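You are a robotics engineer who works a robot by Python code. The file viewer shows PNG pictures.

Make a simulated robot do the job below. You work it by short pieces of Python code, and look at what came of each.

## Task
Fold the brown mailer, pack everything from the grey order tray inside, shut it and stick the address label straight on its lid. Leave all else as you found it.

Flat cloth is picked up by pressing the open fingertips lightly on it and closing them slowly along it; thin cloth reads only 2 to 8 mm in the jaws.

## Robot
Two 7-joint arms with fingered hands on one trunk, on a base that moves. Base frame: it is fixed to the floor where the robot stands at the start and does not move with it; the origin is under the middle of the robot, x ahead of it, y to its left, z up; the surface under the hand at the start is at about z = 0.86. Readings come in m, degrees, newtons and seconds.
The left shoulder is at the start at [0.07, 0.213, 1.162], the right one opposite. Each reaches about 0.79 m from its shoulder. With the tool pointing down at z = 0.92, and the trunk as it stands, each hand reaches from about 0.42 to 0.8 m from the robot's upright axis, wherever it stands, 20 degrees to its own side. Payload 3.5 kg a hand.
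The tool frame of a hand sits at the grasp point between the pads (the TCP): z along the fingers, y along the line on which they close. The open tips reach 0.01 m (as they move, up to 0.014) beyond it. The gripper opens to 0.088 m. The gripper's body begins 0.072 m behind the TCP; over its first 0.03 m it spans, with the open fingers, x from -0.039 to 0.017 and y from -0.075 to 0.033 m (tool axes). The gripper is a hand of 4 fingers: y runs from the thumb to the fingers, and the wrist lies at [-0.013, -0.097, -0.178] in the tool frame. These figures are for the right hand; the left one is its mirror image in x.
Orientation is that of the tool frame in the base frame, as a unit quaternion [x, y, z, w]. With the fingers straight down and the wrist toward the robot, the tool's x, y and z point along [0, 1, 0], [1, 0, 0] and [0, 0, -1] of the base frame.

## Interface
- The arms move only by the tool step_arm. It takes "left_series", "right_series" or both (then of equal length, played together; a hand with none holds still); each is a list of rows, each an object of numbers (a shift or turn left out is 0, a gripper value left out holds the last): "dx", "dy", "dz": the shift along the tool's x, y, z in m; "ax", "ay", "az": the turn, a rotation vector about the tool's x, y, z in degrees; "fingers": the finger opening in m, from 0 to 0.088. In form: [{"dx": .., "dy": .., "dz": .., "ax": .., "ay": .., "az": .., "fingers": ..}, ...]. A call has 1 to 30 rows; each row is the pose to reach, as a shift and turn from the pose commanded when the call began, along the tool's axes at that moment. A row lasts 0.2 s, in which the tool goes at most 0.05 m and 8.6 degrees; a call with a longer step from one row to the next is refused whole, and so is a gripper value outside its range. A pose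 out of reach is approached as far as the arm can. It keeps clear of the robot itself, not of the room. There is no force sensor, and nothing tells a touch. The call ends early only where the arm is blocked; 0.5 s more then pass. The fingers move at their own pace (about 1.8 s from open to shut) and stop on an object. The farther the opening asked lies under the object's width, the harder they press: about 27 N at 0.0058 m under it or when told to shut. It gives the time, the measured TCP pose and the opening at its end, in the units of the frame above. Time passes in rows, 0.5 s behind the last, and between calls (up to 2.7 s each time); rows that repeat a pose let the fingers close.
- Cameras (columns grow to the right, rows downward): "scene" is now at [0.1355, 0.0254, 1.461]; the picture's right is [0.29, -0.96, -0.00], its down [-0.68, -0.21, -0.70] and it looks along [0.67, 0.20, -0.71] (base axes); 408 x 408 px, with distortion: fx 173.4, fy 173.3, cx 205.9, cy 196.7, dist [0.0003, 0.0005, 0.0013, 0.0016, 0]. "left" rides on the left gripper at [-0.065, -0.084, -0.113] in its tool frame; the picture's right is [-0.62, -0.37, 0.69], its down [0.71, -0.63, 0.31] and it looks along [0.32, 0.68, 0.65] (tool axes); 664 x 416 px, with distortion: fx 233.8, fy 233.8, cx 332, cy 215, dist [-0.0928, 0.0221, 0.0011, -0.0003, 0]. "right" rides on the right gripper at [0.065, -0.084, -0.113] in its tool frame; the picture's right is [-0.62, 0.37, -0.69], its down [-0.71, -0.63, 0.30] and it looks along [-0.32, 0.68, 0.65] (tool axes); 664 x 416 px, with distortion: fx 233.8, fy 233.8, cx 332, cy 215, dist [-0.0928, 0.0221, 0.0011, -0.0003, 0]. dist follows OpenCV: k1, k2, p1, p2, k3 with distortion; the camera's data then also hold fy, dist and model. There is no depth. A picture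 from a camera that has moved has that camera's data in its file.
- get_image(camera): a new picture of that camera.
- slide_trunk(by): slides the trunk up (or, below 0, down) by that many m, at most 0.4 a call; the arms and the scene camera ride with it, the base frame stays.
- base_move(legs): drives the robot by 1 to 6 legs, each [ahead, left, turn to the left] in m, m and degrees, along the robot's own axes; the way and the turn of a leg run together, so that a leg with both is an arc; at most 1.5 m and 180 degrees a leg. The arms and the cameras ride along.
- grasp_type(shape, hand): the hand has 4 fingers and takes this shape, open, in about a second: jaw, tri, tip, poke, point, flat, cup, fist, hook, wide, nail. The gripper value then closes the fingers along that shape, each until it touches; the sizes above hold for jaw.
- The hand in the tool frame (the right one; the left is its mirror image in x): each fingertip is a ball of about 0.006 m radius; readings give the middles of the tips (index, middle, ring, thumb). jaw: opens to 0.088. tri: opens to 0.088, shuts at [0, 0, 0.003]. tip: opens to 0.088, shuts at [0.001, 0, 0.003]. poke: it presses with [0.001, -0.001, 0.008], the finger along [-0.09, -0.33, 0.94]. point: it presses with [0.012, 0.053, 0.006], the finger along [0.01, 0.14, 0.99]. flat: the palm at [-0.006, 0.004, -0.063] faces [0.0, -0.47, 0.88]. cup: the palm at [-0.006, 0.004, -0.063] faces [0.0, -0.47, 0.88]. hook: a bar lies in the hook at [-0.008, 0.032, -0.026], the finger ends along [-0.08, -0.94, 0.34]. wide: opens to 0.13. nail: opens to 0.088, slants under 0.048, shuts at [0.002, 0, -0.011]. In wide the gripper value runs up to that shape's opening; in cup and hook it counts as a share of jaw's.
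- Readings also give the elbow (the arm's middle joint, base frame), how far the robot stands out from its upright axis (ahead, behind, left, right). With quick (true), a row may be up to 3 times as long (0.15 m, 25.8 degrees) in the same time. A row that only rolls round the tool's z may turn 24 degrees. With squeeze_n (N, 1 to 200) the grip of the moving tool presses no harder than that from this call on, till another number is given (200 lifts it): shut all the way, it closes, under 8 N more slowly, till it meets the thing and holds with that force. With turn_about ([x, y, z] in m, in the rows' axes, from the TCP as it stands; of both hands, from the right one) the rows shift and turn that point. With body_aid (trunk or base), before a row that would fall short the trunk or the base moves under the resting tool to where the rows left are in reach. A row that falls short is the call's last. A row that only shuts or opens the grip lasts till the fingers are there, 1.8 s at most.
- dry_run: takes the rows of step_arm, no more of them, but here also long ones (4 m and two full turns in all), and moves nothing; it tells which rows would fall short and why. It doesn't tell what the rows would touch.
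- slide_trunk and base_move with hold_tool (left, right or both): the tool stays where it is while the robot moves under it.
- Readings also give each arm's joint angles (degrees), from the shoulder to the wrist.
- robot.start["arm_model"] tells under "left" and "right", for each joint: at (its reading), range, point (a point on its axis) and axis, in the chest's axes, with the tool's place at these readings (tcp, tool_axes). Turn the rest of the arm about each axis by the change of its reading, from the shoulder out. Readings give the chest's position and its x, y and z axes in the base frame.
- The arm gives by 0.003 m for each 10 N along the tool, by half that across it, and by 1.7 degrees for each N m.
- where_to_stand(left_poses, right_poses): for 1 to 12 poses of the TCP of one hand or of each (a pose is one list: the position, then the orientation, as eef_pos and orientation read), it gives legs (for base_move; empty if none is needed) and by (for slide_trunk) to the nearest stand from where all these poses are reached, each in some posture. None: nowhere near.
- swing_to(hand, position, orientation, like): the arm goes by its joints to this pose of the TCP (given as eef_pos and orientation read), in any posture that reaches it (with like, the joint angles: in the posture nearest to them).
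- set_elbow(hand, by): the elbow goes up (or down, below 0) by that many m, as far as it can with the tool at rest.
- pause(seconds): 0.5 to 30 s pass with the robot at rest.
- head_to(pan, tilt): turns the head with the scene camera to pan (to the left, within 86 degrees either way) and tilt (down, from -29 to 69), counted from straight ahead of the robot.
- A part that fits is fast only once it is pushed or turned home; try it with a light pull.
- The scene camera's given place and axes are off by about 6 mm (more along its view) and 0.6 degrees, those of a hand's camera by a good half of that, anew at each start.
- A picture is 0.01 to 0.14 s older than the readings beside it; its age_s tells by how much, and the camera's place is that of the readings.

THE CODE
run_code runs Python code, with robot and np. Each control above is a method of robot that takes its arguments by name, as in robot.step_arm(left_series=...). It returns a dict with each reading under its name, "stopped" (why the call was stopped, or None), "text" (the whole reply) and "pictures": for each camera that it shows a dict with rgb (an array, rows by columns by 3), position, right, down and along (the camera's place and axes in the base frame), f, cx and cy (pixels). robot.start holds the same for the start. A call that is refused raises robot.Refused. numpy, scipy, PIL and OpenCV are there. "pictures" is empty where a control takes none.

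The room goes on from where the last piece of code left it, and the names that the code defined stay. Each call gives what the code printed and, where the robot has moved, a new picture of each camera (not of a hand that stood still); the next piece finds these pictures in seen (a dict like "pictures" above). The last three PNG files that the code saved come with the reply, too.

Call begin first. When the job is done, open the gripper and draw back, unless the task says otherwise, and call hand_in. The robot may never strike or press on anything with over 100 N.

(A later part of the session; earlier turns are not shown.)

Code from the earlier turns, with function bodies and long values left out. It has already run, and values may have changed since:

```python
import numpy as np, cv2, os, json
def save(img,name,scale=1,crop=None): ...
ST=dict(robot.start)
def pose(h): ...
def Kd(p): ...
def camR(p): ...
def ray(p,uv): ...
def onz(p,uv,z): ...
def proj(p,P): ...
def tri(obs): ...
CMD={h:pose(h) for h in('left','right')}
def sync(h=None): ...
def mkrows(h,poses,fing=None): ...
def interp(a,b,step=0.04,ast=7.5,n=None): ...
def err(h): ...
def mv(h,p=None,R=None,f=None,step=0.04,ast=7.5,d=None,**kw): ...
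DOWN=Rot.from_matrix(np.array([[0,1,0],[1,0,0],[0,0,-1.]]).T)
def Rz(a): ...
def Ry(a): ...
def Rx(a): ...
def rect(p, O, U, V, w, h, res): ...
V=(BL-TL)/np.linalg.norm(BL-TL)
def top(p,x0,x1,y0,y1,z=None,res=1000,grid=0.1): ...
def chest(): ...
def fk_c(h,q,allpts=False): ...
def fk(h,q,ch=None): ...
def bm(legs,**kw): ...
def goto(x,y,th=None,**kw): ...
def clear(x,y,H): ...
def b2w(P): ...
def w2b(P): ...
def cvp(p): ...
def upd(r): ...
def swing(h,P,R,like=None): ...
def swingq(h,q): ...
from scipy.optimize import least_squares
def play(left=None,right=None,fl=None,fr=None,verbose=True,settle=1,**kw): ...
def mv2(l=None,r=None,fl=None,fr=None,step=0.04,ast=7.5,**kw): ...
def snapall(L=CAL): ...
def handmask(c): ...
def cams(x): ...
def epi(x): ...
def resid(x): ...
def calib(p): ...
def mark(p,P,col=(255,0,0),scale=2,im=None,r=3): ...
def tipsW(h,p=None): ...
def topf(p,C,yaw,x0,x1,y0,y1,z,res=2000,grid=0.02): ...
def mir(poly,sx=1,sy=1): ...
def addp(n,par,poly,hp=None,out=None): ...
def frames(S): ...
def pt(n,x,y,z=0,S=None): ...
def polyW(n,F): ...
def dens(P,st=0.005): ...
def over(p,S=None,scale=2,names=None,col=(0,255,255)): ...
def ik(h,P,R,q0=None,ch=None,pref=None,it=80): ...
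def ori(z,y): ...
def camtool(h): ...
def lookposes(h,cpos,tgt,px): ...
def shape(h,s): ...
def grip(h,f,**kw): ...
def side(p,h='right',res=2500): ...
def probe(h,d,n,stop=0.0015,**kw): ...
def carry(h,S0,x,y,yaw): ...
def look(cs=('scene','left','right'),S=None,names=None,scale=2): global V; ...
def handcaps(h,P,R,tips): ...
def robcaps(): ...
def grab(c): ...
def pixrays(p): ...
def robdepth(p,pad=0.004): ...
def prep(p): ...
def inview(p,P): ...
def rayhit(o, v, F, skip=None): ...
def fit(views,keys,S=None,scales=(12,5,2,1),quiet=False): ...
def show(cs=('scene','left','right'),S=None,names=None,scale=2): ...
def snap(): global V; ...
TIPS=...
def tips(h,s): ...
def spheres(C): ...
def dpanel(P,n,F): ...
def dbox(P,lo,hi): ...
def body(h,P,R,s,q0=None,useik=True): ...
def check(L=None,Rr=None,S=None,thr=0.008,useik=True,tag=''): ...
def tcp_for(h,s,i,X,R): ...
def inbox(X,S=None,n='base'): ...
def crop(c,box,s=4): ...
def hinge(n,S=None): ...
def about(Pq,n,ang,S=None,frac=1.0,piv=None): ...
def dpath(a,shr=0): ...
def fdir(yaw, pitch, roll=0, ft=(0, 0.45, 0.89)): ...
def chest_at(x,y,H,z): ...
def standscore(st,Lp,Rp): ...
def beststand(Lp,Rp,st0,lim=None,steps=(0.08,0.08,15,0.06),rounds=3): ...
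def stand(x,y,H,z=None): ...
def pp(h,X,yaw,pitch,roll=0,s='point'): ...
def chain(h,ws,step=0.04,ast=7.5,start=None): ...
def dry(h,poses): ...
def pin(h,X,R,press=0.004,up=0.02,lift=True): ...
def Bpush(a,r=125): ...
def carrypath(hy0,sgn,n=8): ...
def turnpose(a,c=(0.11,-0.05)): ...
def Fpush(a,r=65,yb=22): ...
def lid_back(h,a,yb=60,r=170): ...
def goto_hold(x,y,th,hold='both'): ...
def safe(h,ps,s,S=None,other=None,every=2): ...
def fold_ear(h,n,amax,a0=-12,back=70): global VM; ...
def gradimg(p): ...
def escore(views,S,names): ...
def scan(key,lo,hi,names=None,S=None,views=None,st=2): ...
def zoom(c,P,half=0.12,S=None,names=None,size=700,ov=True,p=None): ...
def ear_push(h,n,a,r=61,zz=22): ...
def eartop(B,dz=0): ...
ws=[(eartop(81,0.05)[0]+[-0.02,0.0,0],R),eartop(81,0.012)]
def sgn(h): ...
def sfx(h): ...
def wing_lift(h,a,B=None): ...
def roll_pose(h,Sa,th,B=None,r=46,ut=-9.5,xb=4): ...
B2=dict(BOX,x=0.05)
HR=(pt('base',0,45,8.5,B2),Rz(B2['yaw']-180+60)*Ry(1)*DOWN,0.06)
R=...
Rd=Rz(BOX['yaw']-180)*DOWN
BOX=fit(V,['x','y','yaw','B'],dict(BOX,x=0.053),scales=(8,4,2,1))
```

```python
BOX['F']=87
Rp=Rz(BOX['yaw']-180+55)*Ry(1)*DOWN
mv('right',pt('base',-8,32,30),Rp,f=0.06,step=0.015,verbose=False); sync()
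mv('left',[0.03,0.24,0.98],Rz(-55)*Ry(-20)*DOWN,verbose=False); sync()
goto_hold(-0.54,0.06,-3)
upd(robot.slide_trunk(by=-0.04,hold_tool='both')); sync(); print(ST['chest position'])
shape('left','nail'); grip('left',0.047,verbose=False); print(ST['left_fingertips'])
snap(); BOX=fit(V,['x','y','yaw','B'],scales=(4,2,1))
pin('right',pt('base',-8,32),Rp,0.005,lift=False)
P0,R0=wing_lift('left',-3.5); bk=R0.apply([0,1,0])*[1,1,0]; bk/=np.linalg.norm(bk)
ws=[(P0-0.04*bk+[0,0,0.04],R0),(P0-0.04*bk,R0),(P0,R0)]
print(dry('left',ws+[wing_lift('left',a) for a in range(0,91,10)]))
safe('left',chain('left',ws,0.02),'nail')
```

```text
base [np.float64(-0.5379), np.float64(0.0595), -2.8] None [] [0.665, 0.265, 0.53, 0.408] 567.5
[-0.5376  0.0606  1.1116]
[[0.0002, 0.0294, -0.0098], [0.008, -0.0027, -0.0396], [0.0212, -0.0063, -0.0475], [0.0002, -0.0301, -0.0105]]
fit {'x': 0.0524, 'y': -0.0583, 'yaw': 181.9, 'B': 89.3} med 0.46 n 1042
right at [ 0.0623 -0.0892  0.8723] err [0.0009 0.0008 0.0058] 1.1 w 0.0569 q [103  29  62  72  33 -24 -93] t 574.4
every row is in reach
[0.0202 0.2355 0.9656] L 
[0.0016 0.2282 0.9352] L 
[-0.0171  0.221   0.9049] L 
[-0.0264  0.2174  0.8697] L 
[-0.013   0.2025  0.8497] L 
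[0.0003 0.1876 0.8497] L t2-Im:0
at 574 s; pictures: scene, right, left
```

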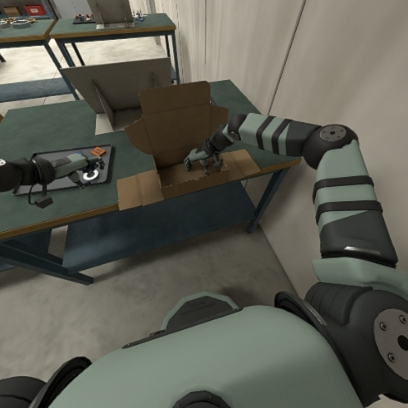

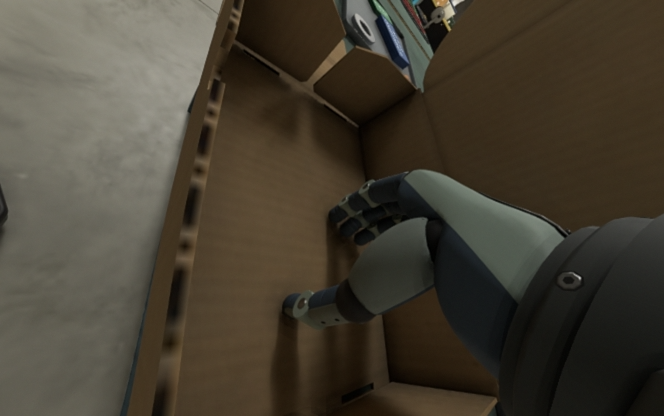

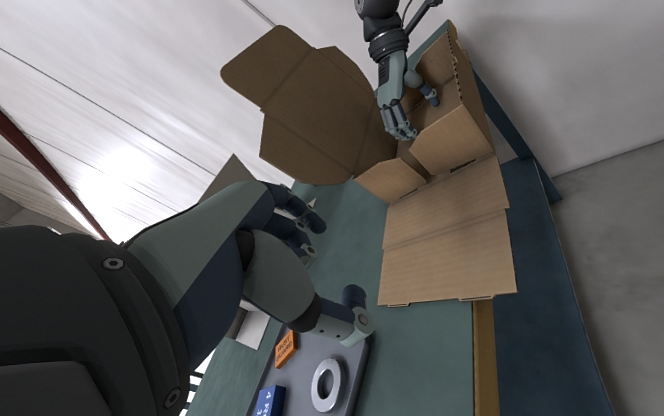

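```python
upd(robot.head_to(pan=0,tilt=42))
play(left=chain('left',ws[:2],0.025),settle=2,verbose=False); sync('left')
play(left=chain('left',ws[2:],0.012),settle=1); print(inbox(tipsW('left')))
play(left=[wing_lift('left',a) for a in np.arange(-1,46,2.5)])
snap(); S=fit(V,['x','y','yaw','Sm','Rm'],dict(BOX,Sm=40,Rm=3),scales=(8,4,2,1)); show(('scene','left'),S)
```

```text
left at [0.0003 0.1867 0.8501] err [-0.     -0.0009  0.0004] 0.2 w 0.0486 q [100  58  42 108 -19   3 -96] t 579.7
[[  30.8753 -231.7185   12.5273]
 [  52.5431 -269.7088   20.6841]
 [  47.0808 -283.7555   25.4237]
 [  63.5818 -270.5512  -18.5058]]
left at [0.0042 0.1491 0.9565] err [-0.0016  0.0008  0.0007] 0.8 w 0.0476 q [122  48  44 102   4 -20 -83] t 583.9
fit {'x': 0.0524, 'y': -0.058, 'yaw': 181.9, 'Sm': 35.0, 'Rm': 17.1} med 0.34 n 885
at 584 s; pictures: scene, left, a.png, b.png
```

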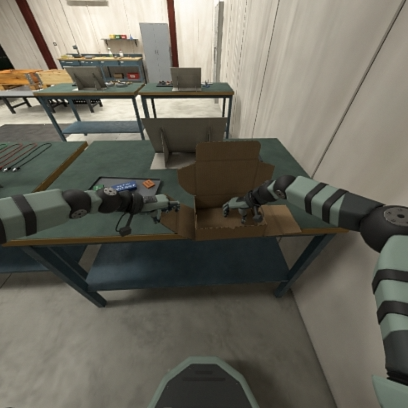

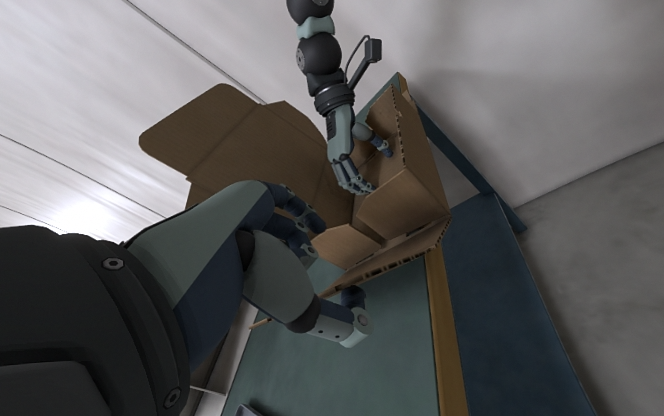

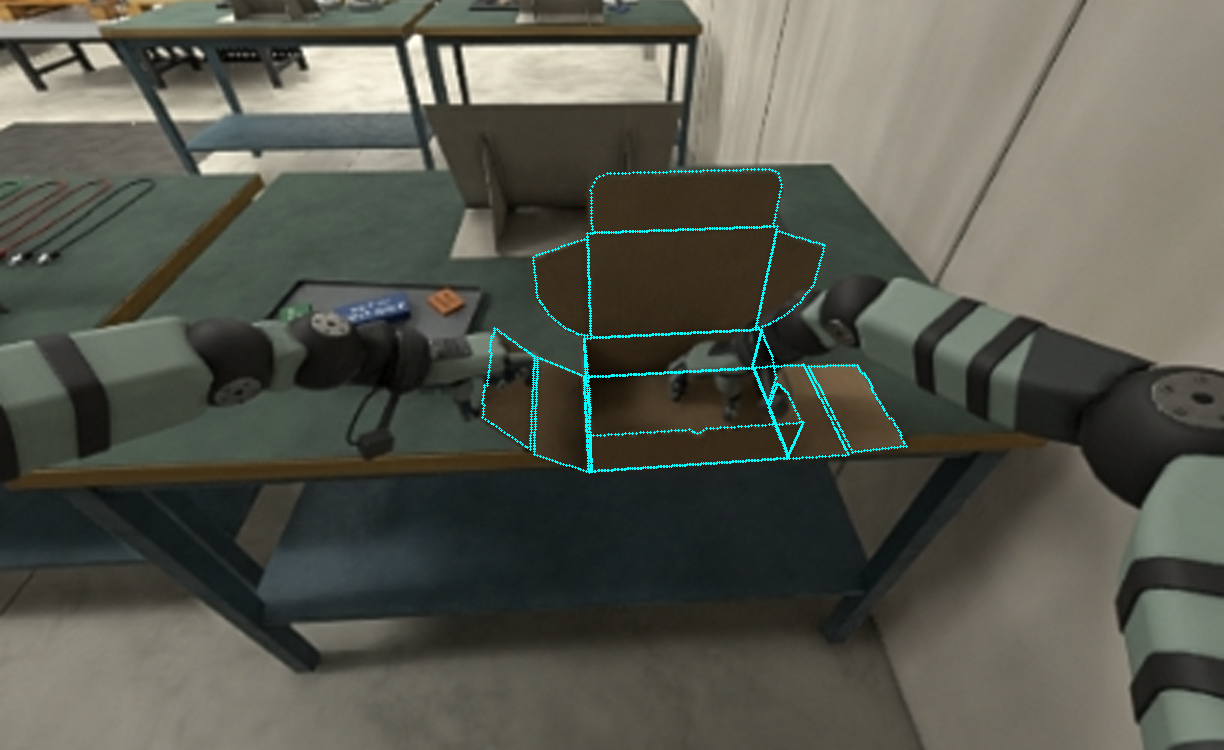

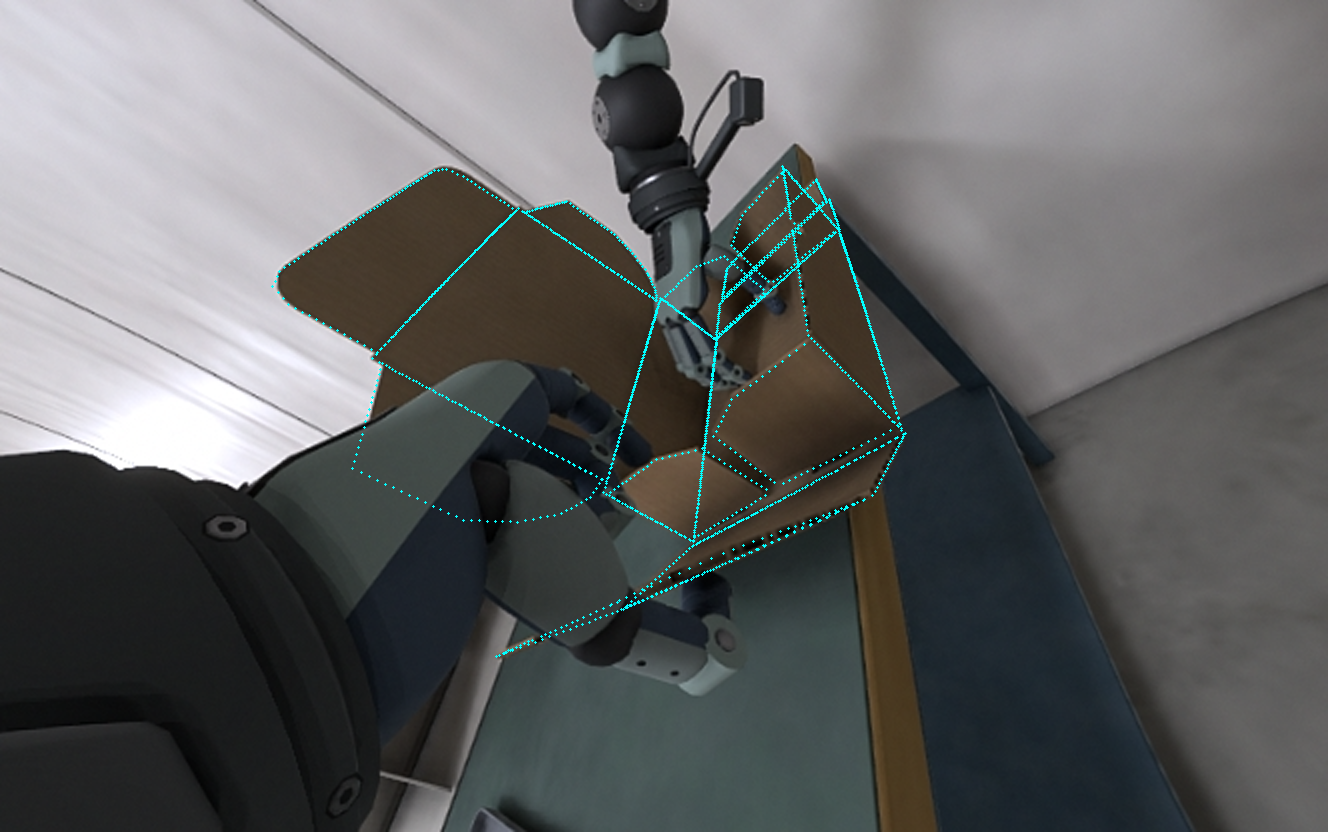

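```python
def wing2(h,Sa,th,B=None):
    B=B or BOX; s=sgn(h); k=sfx(h); S=dict(B,**{'S'+k:Sa,'R'+k:th/2,'I'+k:th/2}); a=Sa+th*0.5
    yaw=np.interp(a,[0,60,90],[50,75,85]); pitch=np.interp(a,[0,45,90],[32,20,12])
    R=Rz(B['yaw']-180+s*yaw)*Ry(-pitch)*DOWN
    X=pt('I'+k,np.interp(a,[5,50],[64,50]),s*270,-9,S); return tcp_for(h,'nail',3,X,R),R,S
path=[(a,17+(a-35)*0.15) for a in np.arange(38,90,3)]+[(90,t) for t in np.arange(26,61,5)]
for a,t in path[::5]+path[-1:]:
    P,R,S=wing2('left',a,t); check((P,R,'nail'),(*CMD['right'],0.06) if t>50 else None,S,useik=False,tag=(a,t))
play(left=[wing2('left',a,t)[:2] for a,t in path])
snap(); S=fit(V,['x','y','yaw','Sm','Rm','B'],dict(BOX,Sm=85,Rm=35,Im=30),scales=(8,4,2,1)); show(('scene','left','right'),S)
```

```text
(np.int64(38), np.float64(17.45)) L t2-Im:-2
(np.int64(53), np.float64(19.7)) L t2-Im:-1
(np.int64(68), np.float64(21.95)) L t2-Im:-1
(np.int64(83), np.float64(24.2)) L t2-Im:-1
(90, np.int64(36)) L t2-Im:-2
(90, np.int64(56)) L t2-Im:-1 | R i2-base:-6 m2-base:-6 r2-base:-3 t2-base:-4 i2-table:-3 m2-table:-3 r2-table:-0 t2-table:-2 | hh i1-wrist:63
left at [ 0.0038 -0.0153  0.9837] err [-0.0007 -0.0011  0.0031] 0.5 w 0.0469 q [118  17  53  82   8 -32 -76] t 589.5
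fit {'x': 0.0523, 'y': -0.0557, 'yaw': 181.9, 'Sm': 100.5, 'Rm': -208.3, 'B': 90.2} med 0.38 n 756
at 590 s; pictures: scene, left, a.png, b.png, c.png
```

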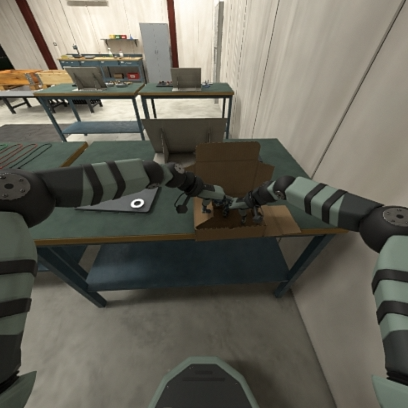

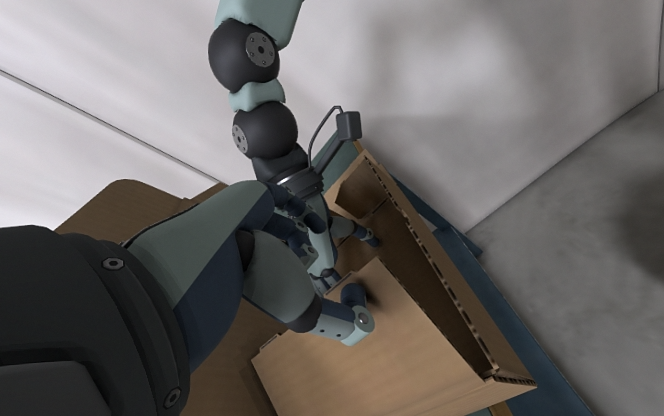

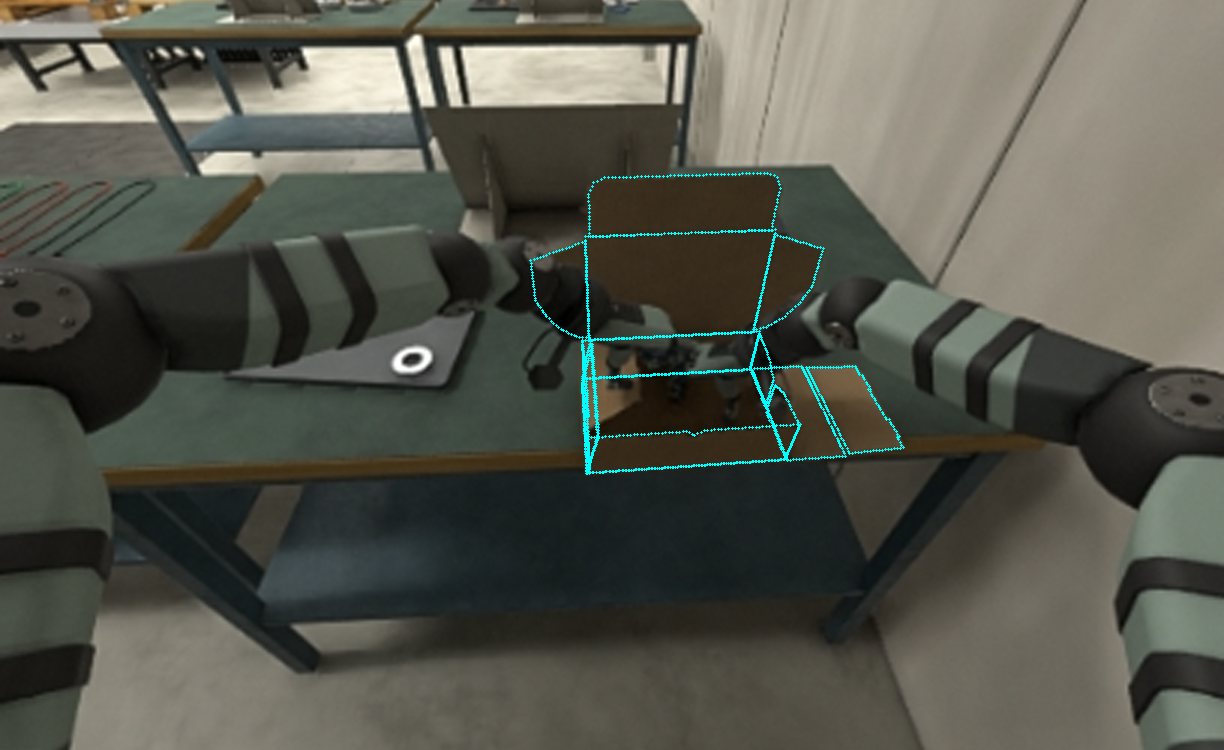

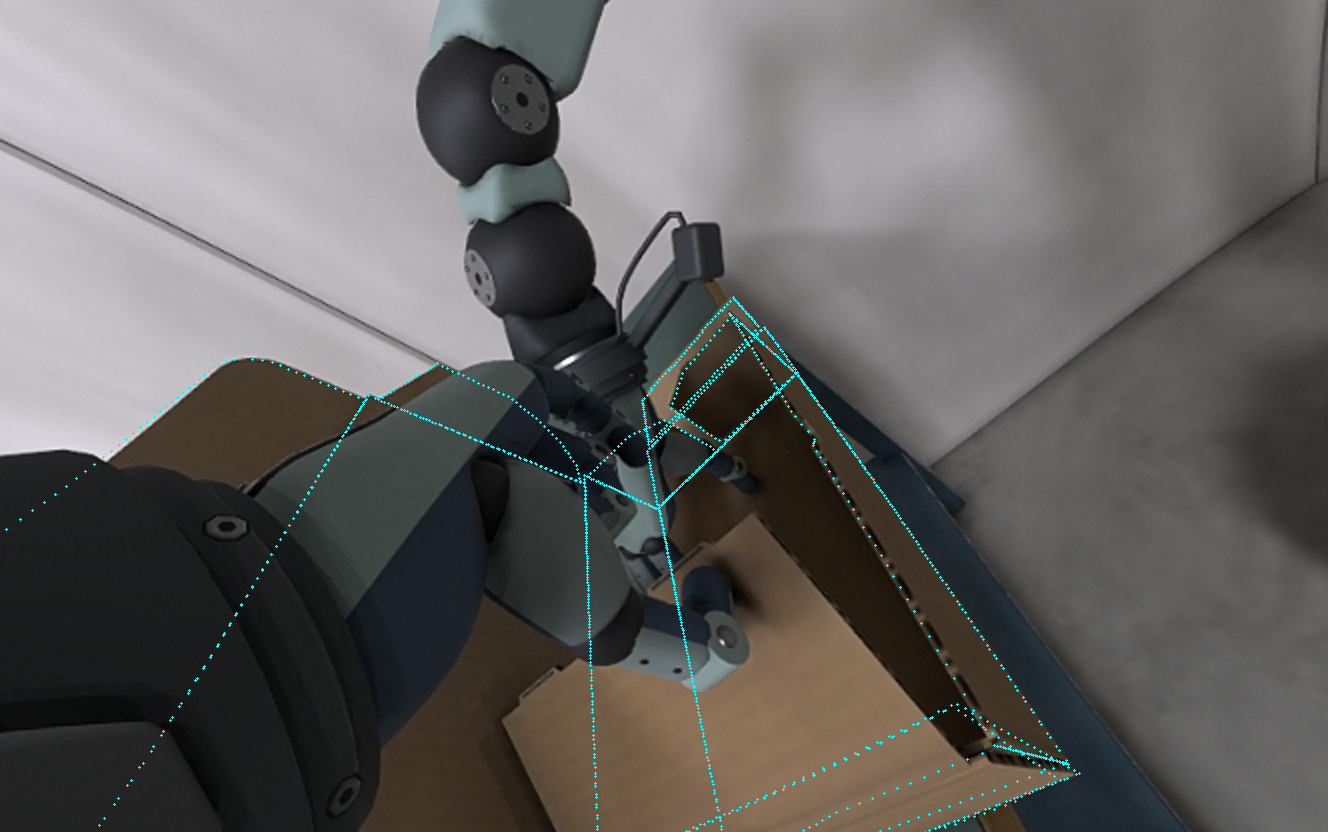

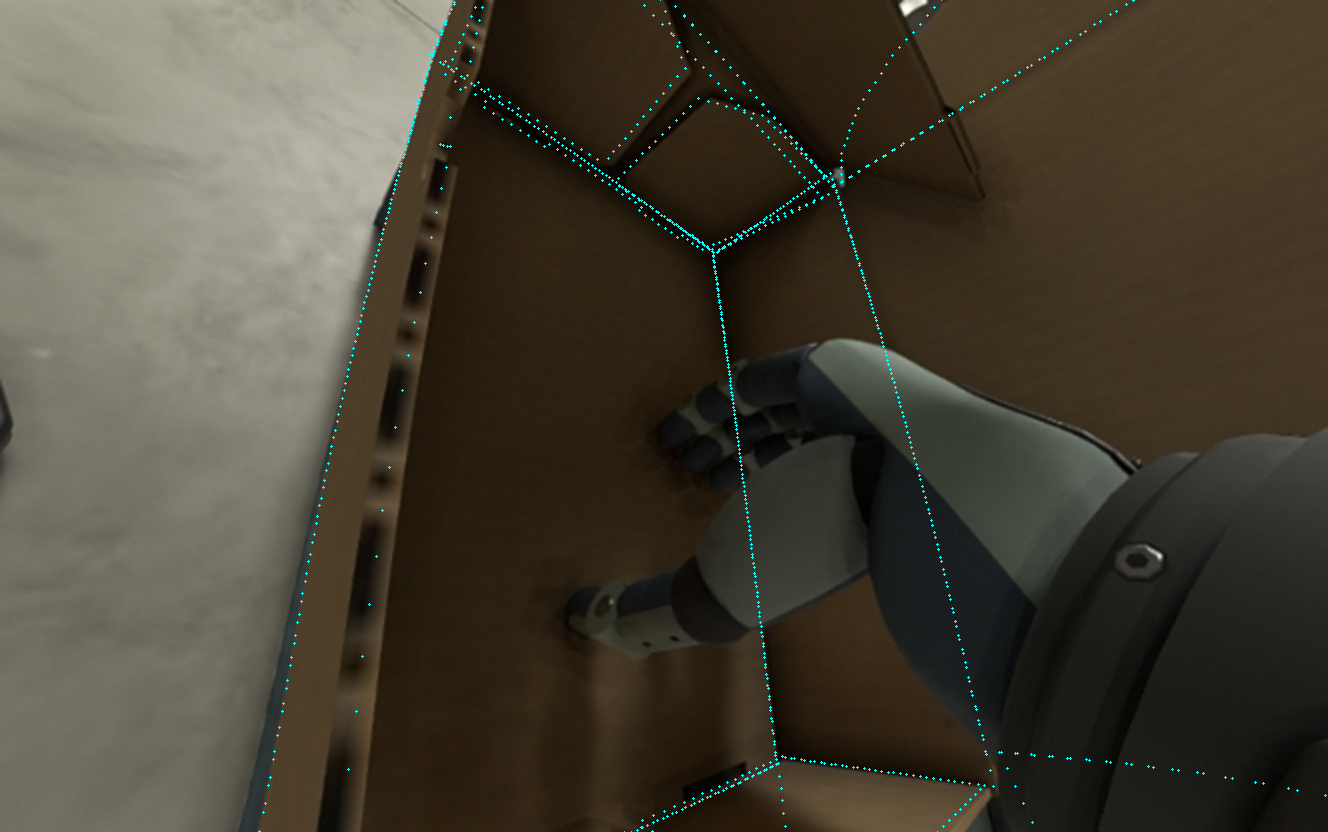

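```python
_ls=least_squares
def least_squares(f,x0,**kw):
    if 'jac' in kw and 'x_scale' in kw:
        kw['bounds']=(np.array(x0)-1.2*kw['x_scale'],np.array(x0)+1.2*kw['x_scale'])
    return _ls(f,x0,**kw)
back=[(90,t) for t in (50,40,30,22)]+[(a,18) for a in np.arange(85,28,-5)]
play(left=[wing2('left',a,t)[:2] for a,t in back],verbose=False)
mv('left',d=[0,0.035,0.0],verbose=False); mv('left',d=[0,0.02,0.06],verbose=False)
shape('left','jaw'); grip('left',0.055,verbose=False); sync('left')
snap(); BOX=fit(V,['x','y','yaw','Sm','Rm','B'],dict(BOX,Sm=48,Rm=5,Im=5),scales=(8,4,2,1)); show(('scene','left'))
```

```text
fit {'x': 0.0509, 'y': -0.0577, 'yaw': 182.0, 'Sm': 47.5, 'Rm': 2.9, 'B': 89.0} med 0.4 n 931
at 598 s; pictures: scene, right, left, a.png, b.png
```

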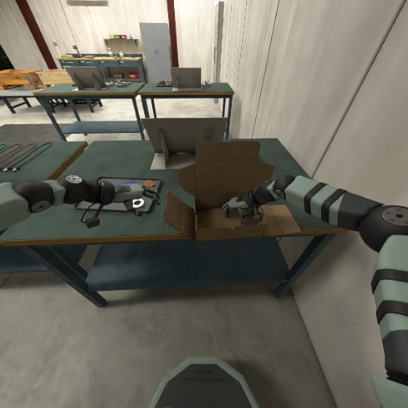

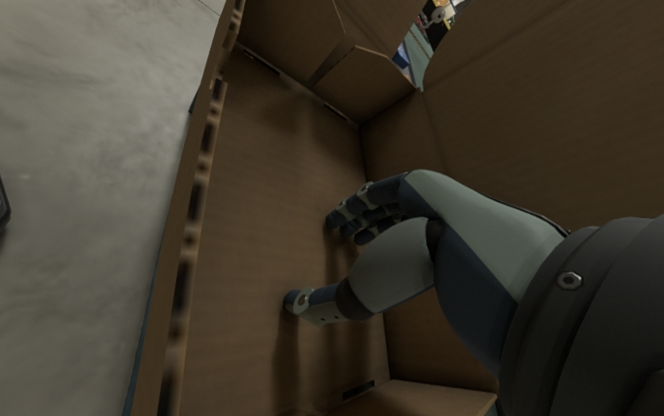

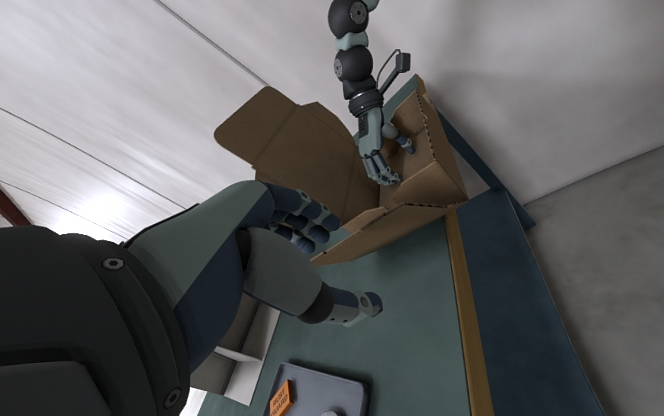

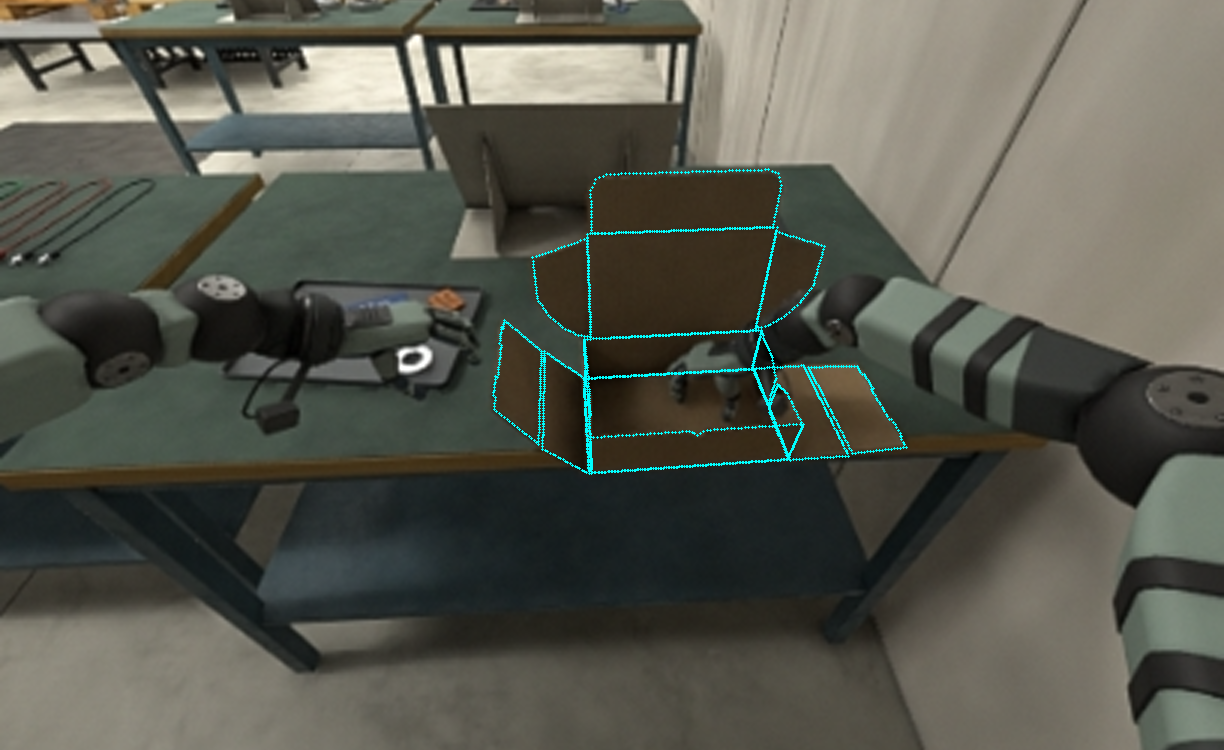

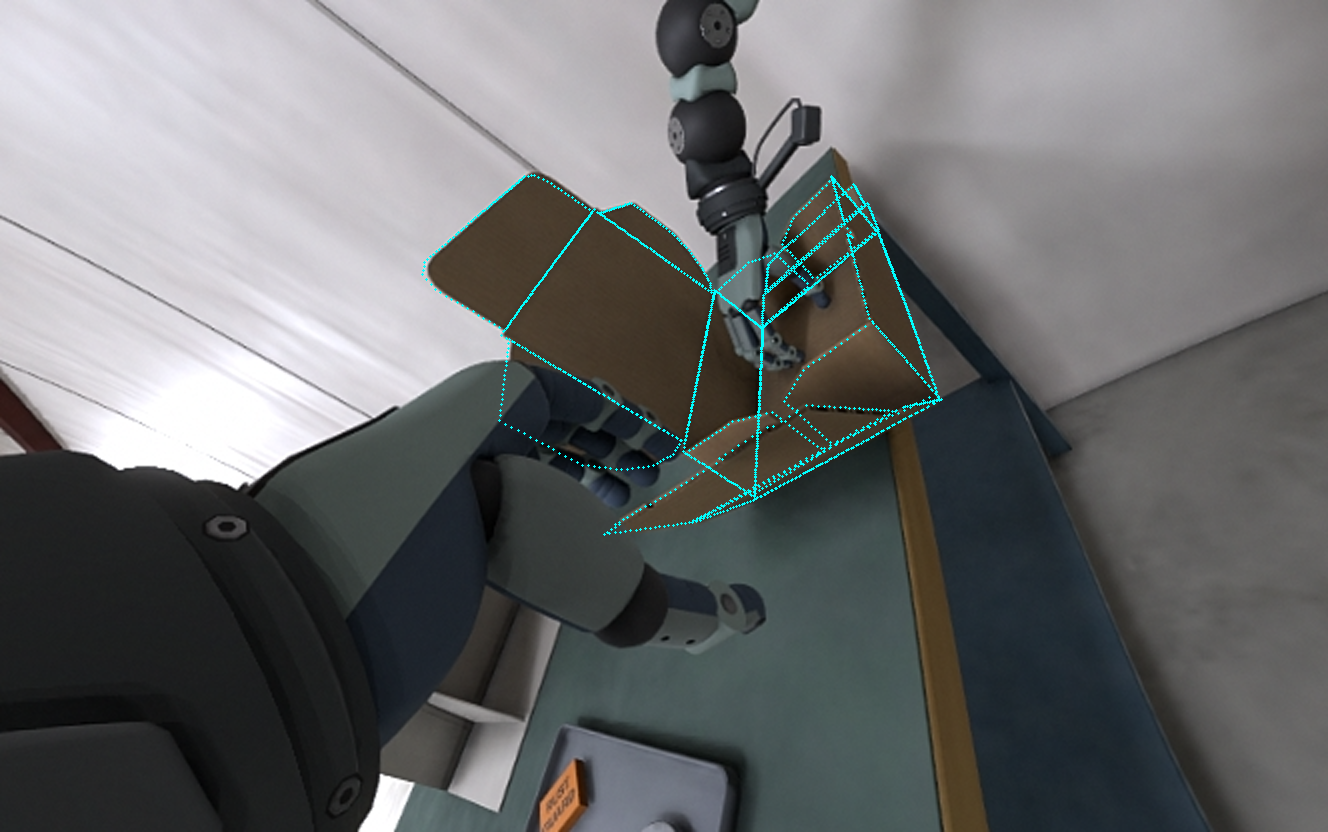

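```python
print(ST['left_gripper_width'],ST['left_fingertips'])
P0,R0,w0,_=roll_pose('left',40,8)
ws=[(P0+[0,0.04,0.02],R0),(P0,R0)]
path=[(a,np.interp(a,[45,70,90],[8,16,22])) for a in np.arange(44,90,4)]+[(90,t) for t in np.arange(24,91,6)]
RP=[roll_pose('left',a,t) for a,t in path]
print(dry('left',ws+[x[:2] for x in RP[::3]]+[roll_pose('left',90,t)[:2] for t in (120,150,180)]))
safe('left',chain('left',ws,0.025),0.055)
play(left=chain('left',ws,0.025),settle=2,verbose=False); sync('left')
play(left=[x[:2] for x in RP],settle=2)
snap(); S=RP[-1][3]; show(('left','right'),S); print(inbox(tipsW('left')))
```

```text
0.0548 [[-0.0055, 0.0324, 0.0038], [0.009, 0.0326, 0.003], [0.0229, 0.0341, -0.0007], [0.0003, -0.0342, 0.0034]]
every row is in reach
[0.0086 0.2162 0.992 ] L 
[0.0234 0.2247 0.9673] L 
[0.0381 0.2333 0.9426] L 
[0.0381 0.1933 0.9226] L 
[0.0381 0.1933 0.9226] L 
left at [0.0413 0.047  0.9375] err [-0.0019 -0.0014 -0.0006] 0.2 w 0.0562 q [104  26  52  71  -9 -44 -85] t 604.7
[[  11.7456  -73.4085   88.2239]
 [  -2.8597  -71.484    88.0473]
 [ -17.0568  -74.7151   91.5818]
 [   5.976  -134.3728   57.3732]]
at 605 s; pictures: scene, left, a.png, b.png
```

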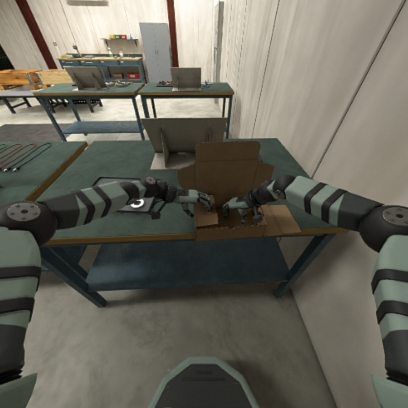

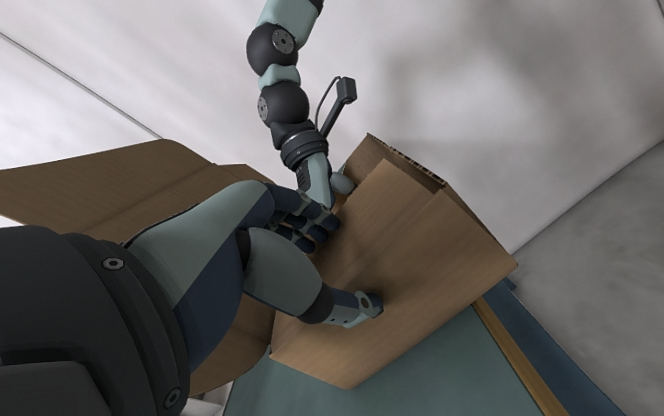

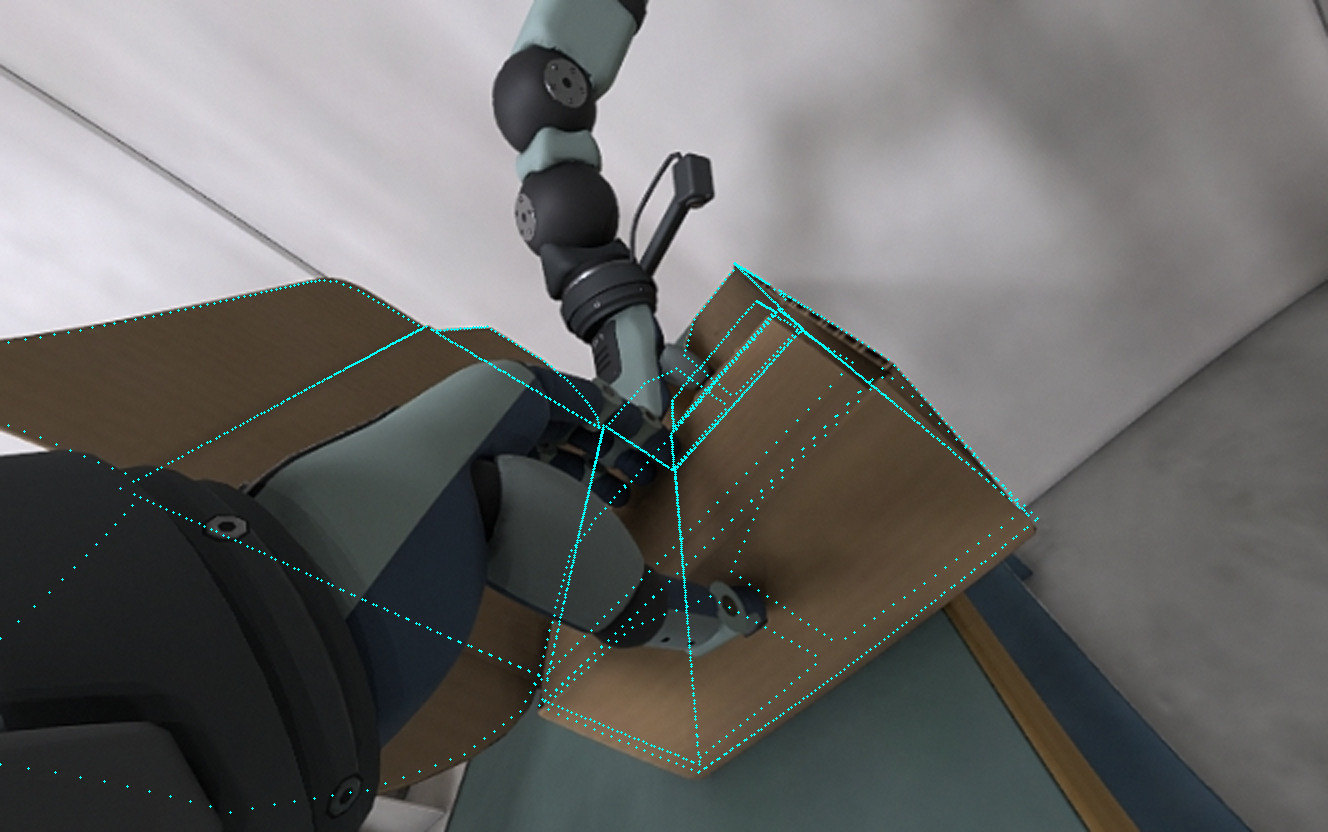

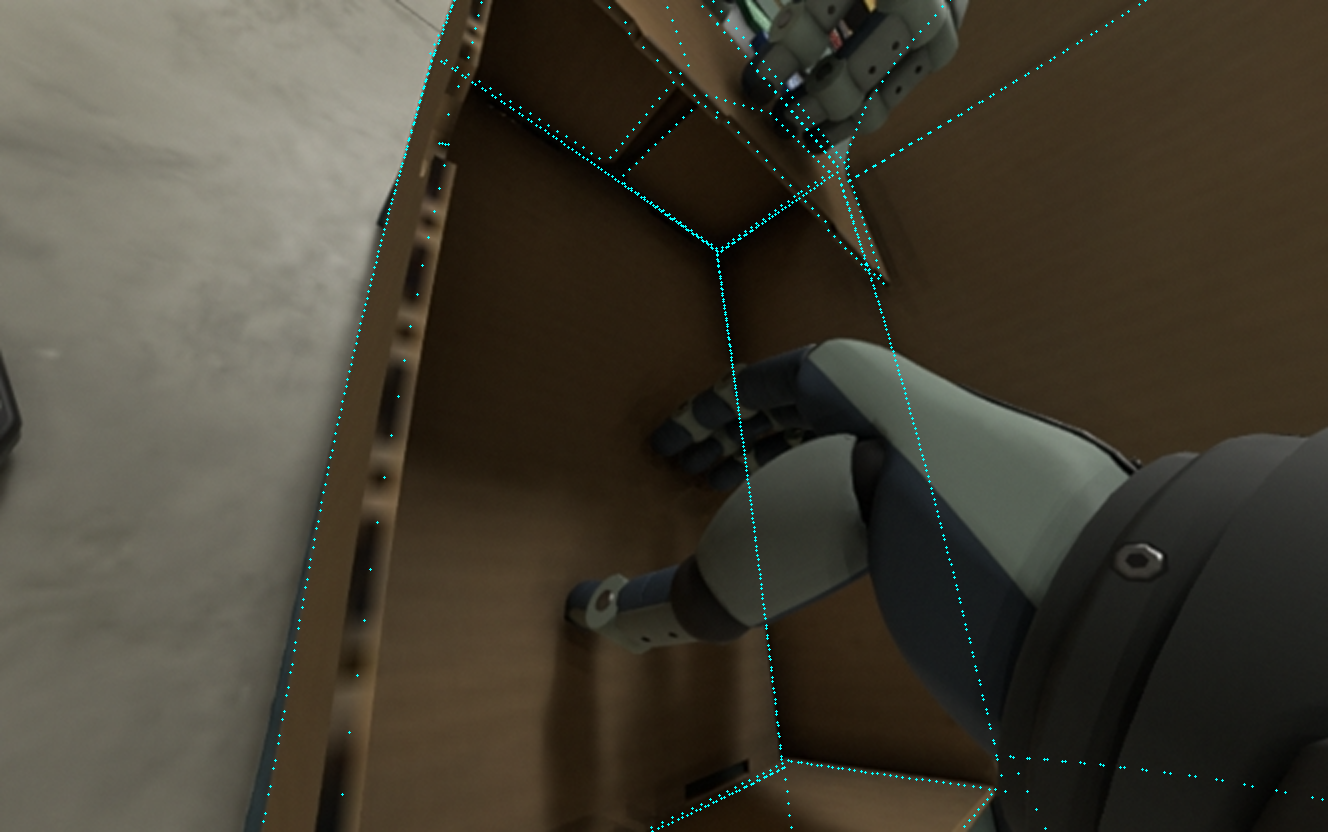

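```python
def roll_rows(h,ths,w0):
    ps=[];fs=[];w=w0
    for t in ths:
        P,R,wt,S=roll_pose(h,90,t)
        if w-wt>=0.0033: w=wt
        ps.append((P,R)); fs.append(round(w,4))
    return ps,fs,S
ps,fs,S=roll_rows('left',np.arange(93,157,2.5),0.055); print(fs)
play(left=ps,fl=fs,settle=2,squeeze_n=15)
snap(); show(('left','right'),S); print(inbox(tipsW('left')))
```

```text
[0.055, 0.055, 0.055, 0.055, 0.055, 0.055, np.float64(0.0516), np.float64(0.0516), np.float64(0.0516), np.float64(0.0516), np.float64(0.0516), np.float64(0.0477), np.float64(0.0477), np.float64(0.0477), np.float64(0.0477), np.float64(0.0439), np.float64(0.0439), np.float64(0.0439), np.float64(0.0404), np.float64(0.0404), np.float64(0.0404), np.float64(0.0364), np.float64(0.0364), np.float64(0.0364), np.float64(0.0319), np.float64(0.0319)]
left at [0.0406 0.0536 0.9062] err [-0.0023 -0.0023  0.0021] 0.1 w 0.0288 q [114   9  38  66   6 -46 -82] t 610.8
[[  11.2006  -92.5532   40.6295]
 [  -2.7976  -90.1304   40.9461]
 [ -16.4974  -92.7476   42.8654]
 [   6.7764 -134.1051   42.5989]]
at 611 s; pictures: scene, left, a.png, b.png
```

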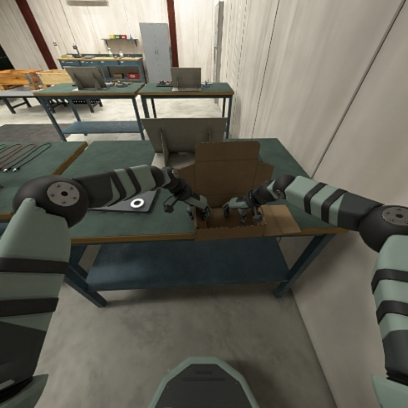

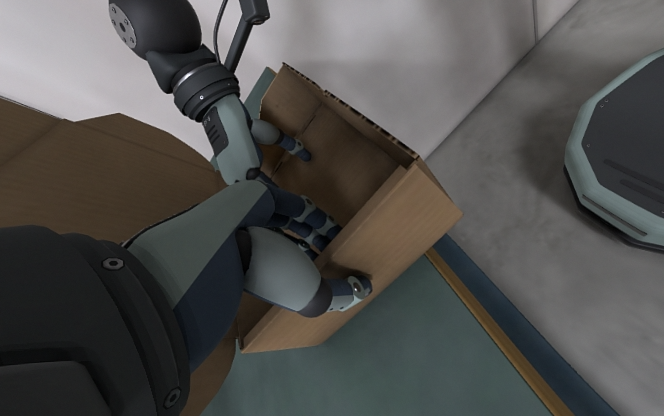

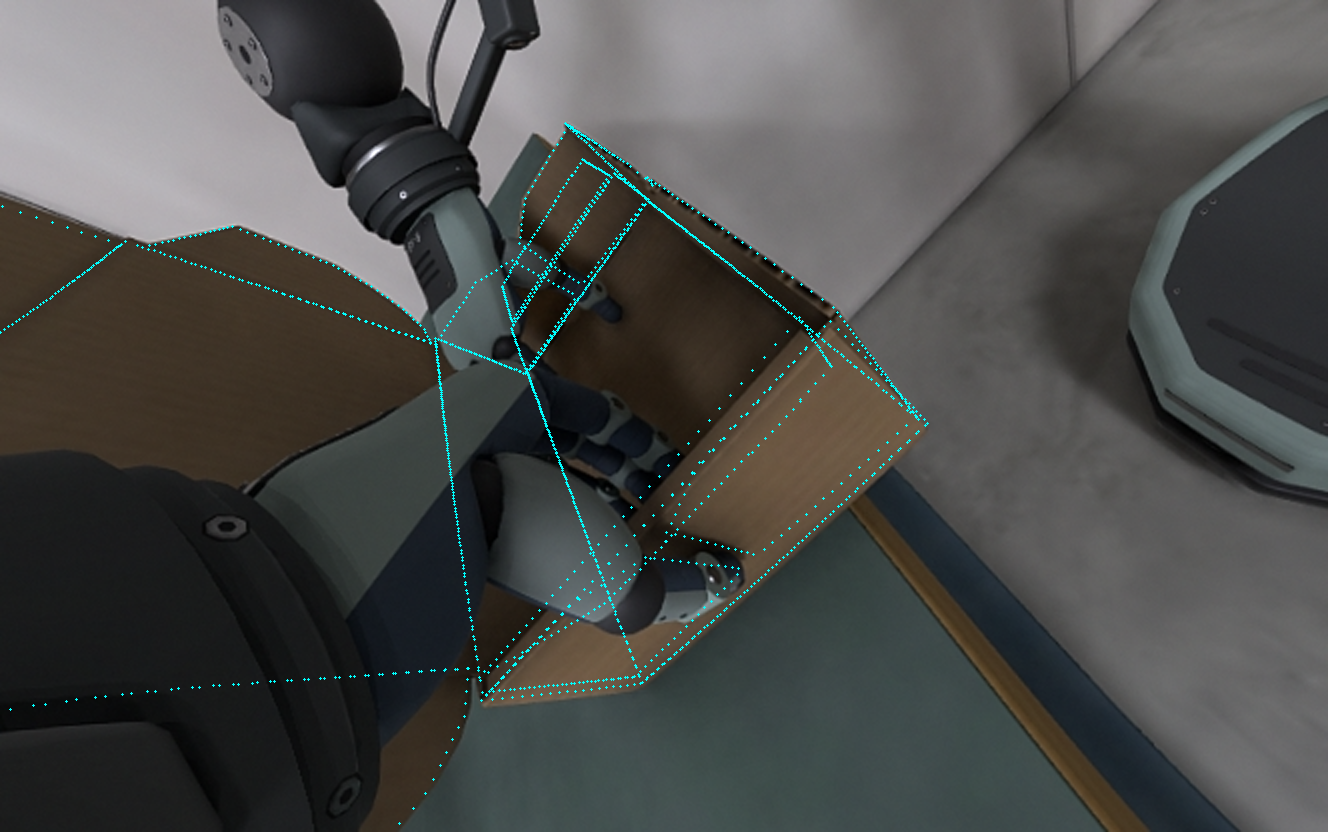

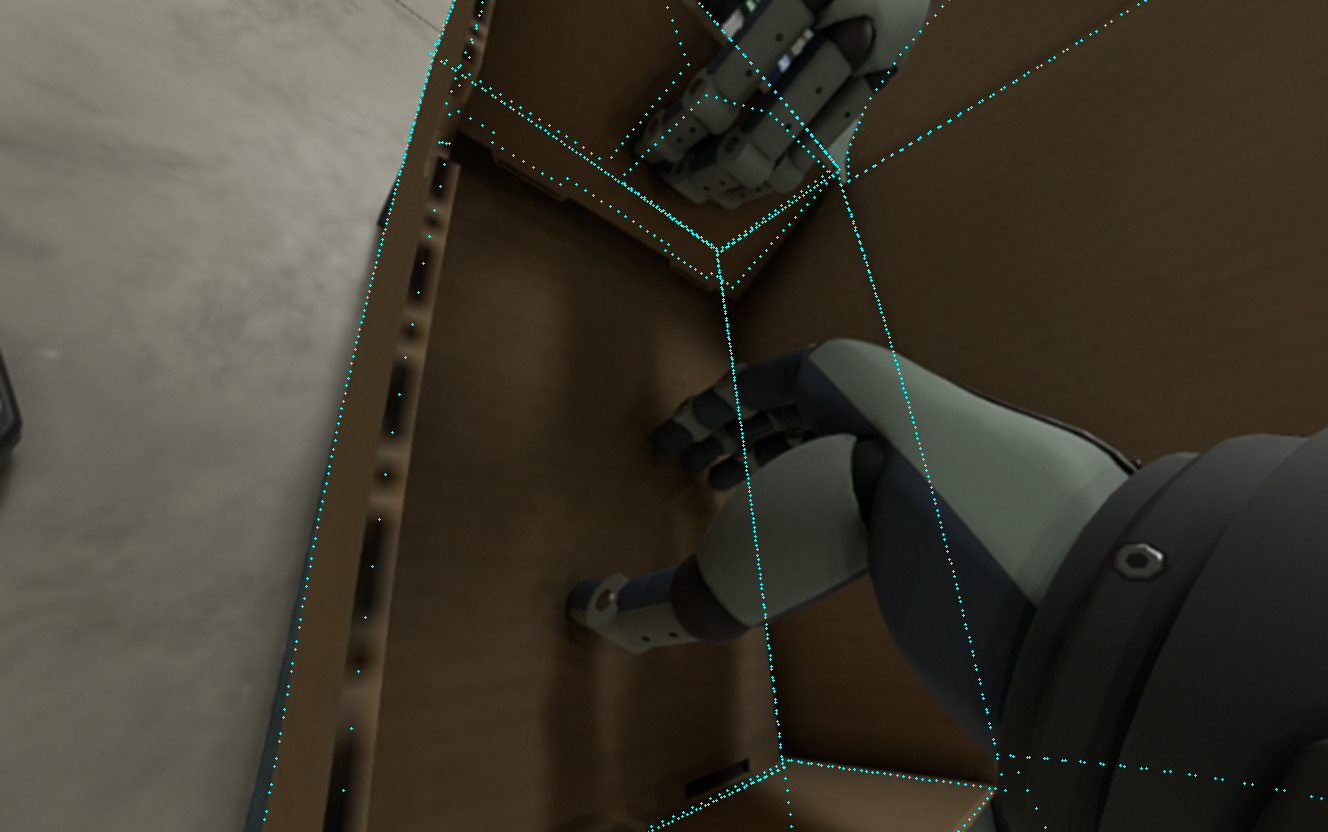

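```python
ps,fs,S=roll_rows('left',np.arange(158,181,2),0.0319); print(np.array(fs))
play(left=ps,fl=fs,settle=2,squeeze_n=25)
snap(); print(inbox(tipsW('left'))); i1=V['right']['rgb'][0:220,200:460]
grip('left',0.003); print(inbox(tipsW('left')))
snap(); i2=V['right']['rgb'][0:220,200:460]
save(np.clip(np.hstack([i1,i2]).astype(float)*2.2,0,255),'a.png',3)
```

```text
[0.0286 0.0286 0.0286 0.0243 0.0243 0.0243 0.0199 0.0199 0.0199 0.0152 0.0152 0.0152]
left at [0.0409 0.0601 0.8987] err [-0.0018 -0.0048  0.0036] 0.2 w 0.0195 q [114  10  37  66   6 -45 -83] t 614.1
[[   9.0706 -103.0682   33.7384]
 [  -2.4244 -102.2487   35.5196]
 [ -17.1289 -104.6517   36.7668]
 [   5.7964 -132.2081   35.5032]]
left at [0.0411 0.0602 0.8986] err [-0.0016 -0.0047  0.0035] 0.2 w 0.0194 q [114  10  37  66   6 -45 -83] t 614.6
[[  11.0272 -103.6474   33.36  ]
 [  -2.6686 -102.3351   35.4201]
 [ -17.3681 -104.7674   36.668 ]
 [   5.6119 -132.278    35.4031]]
at 615 s; pictures: scene, left, a.png
```

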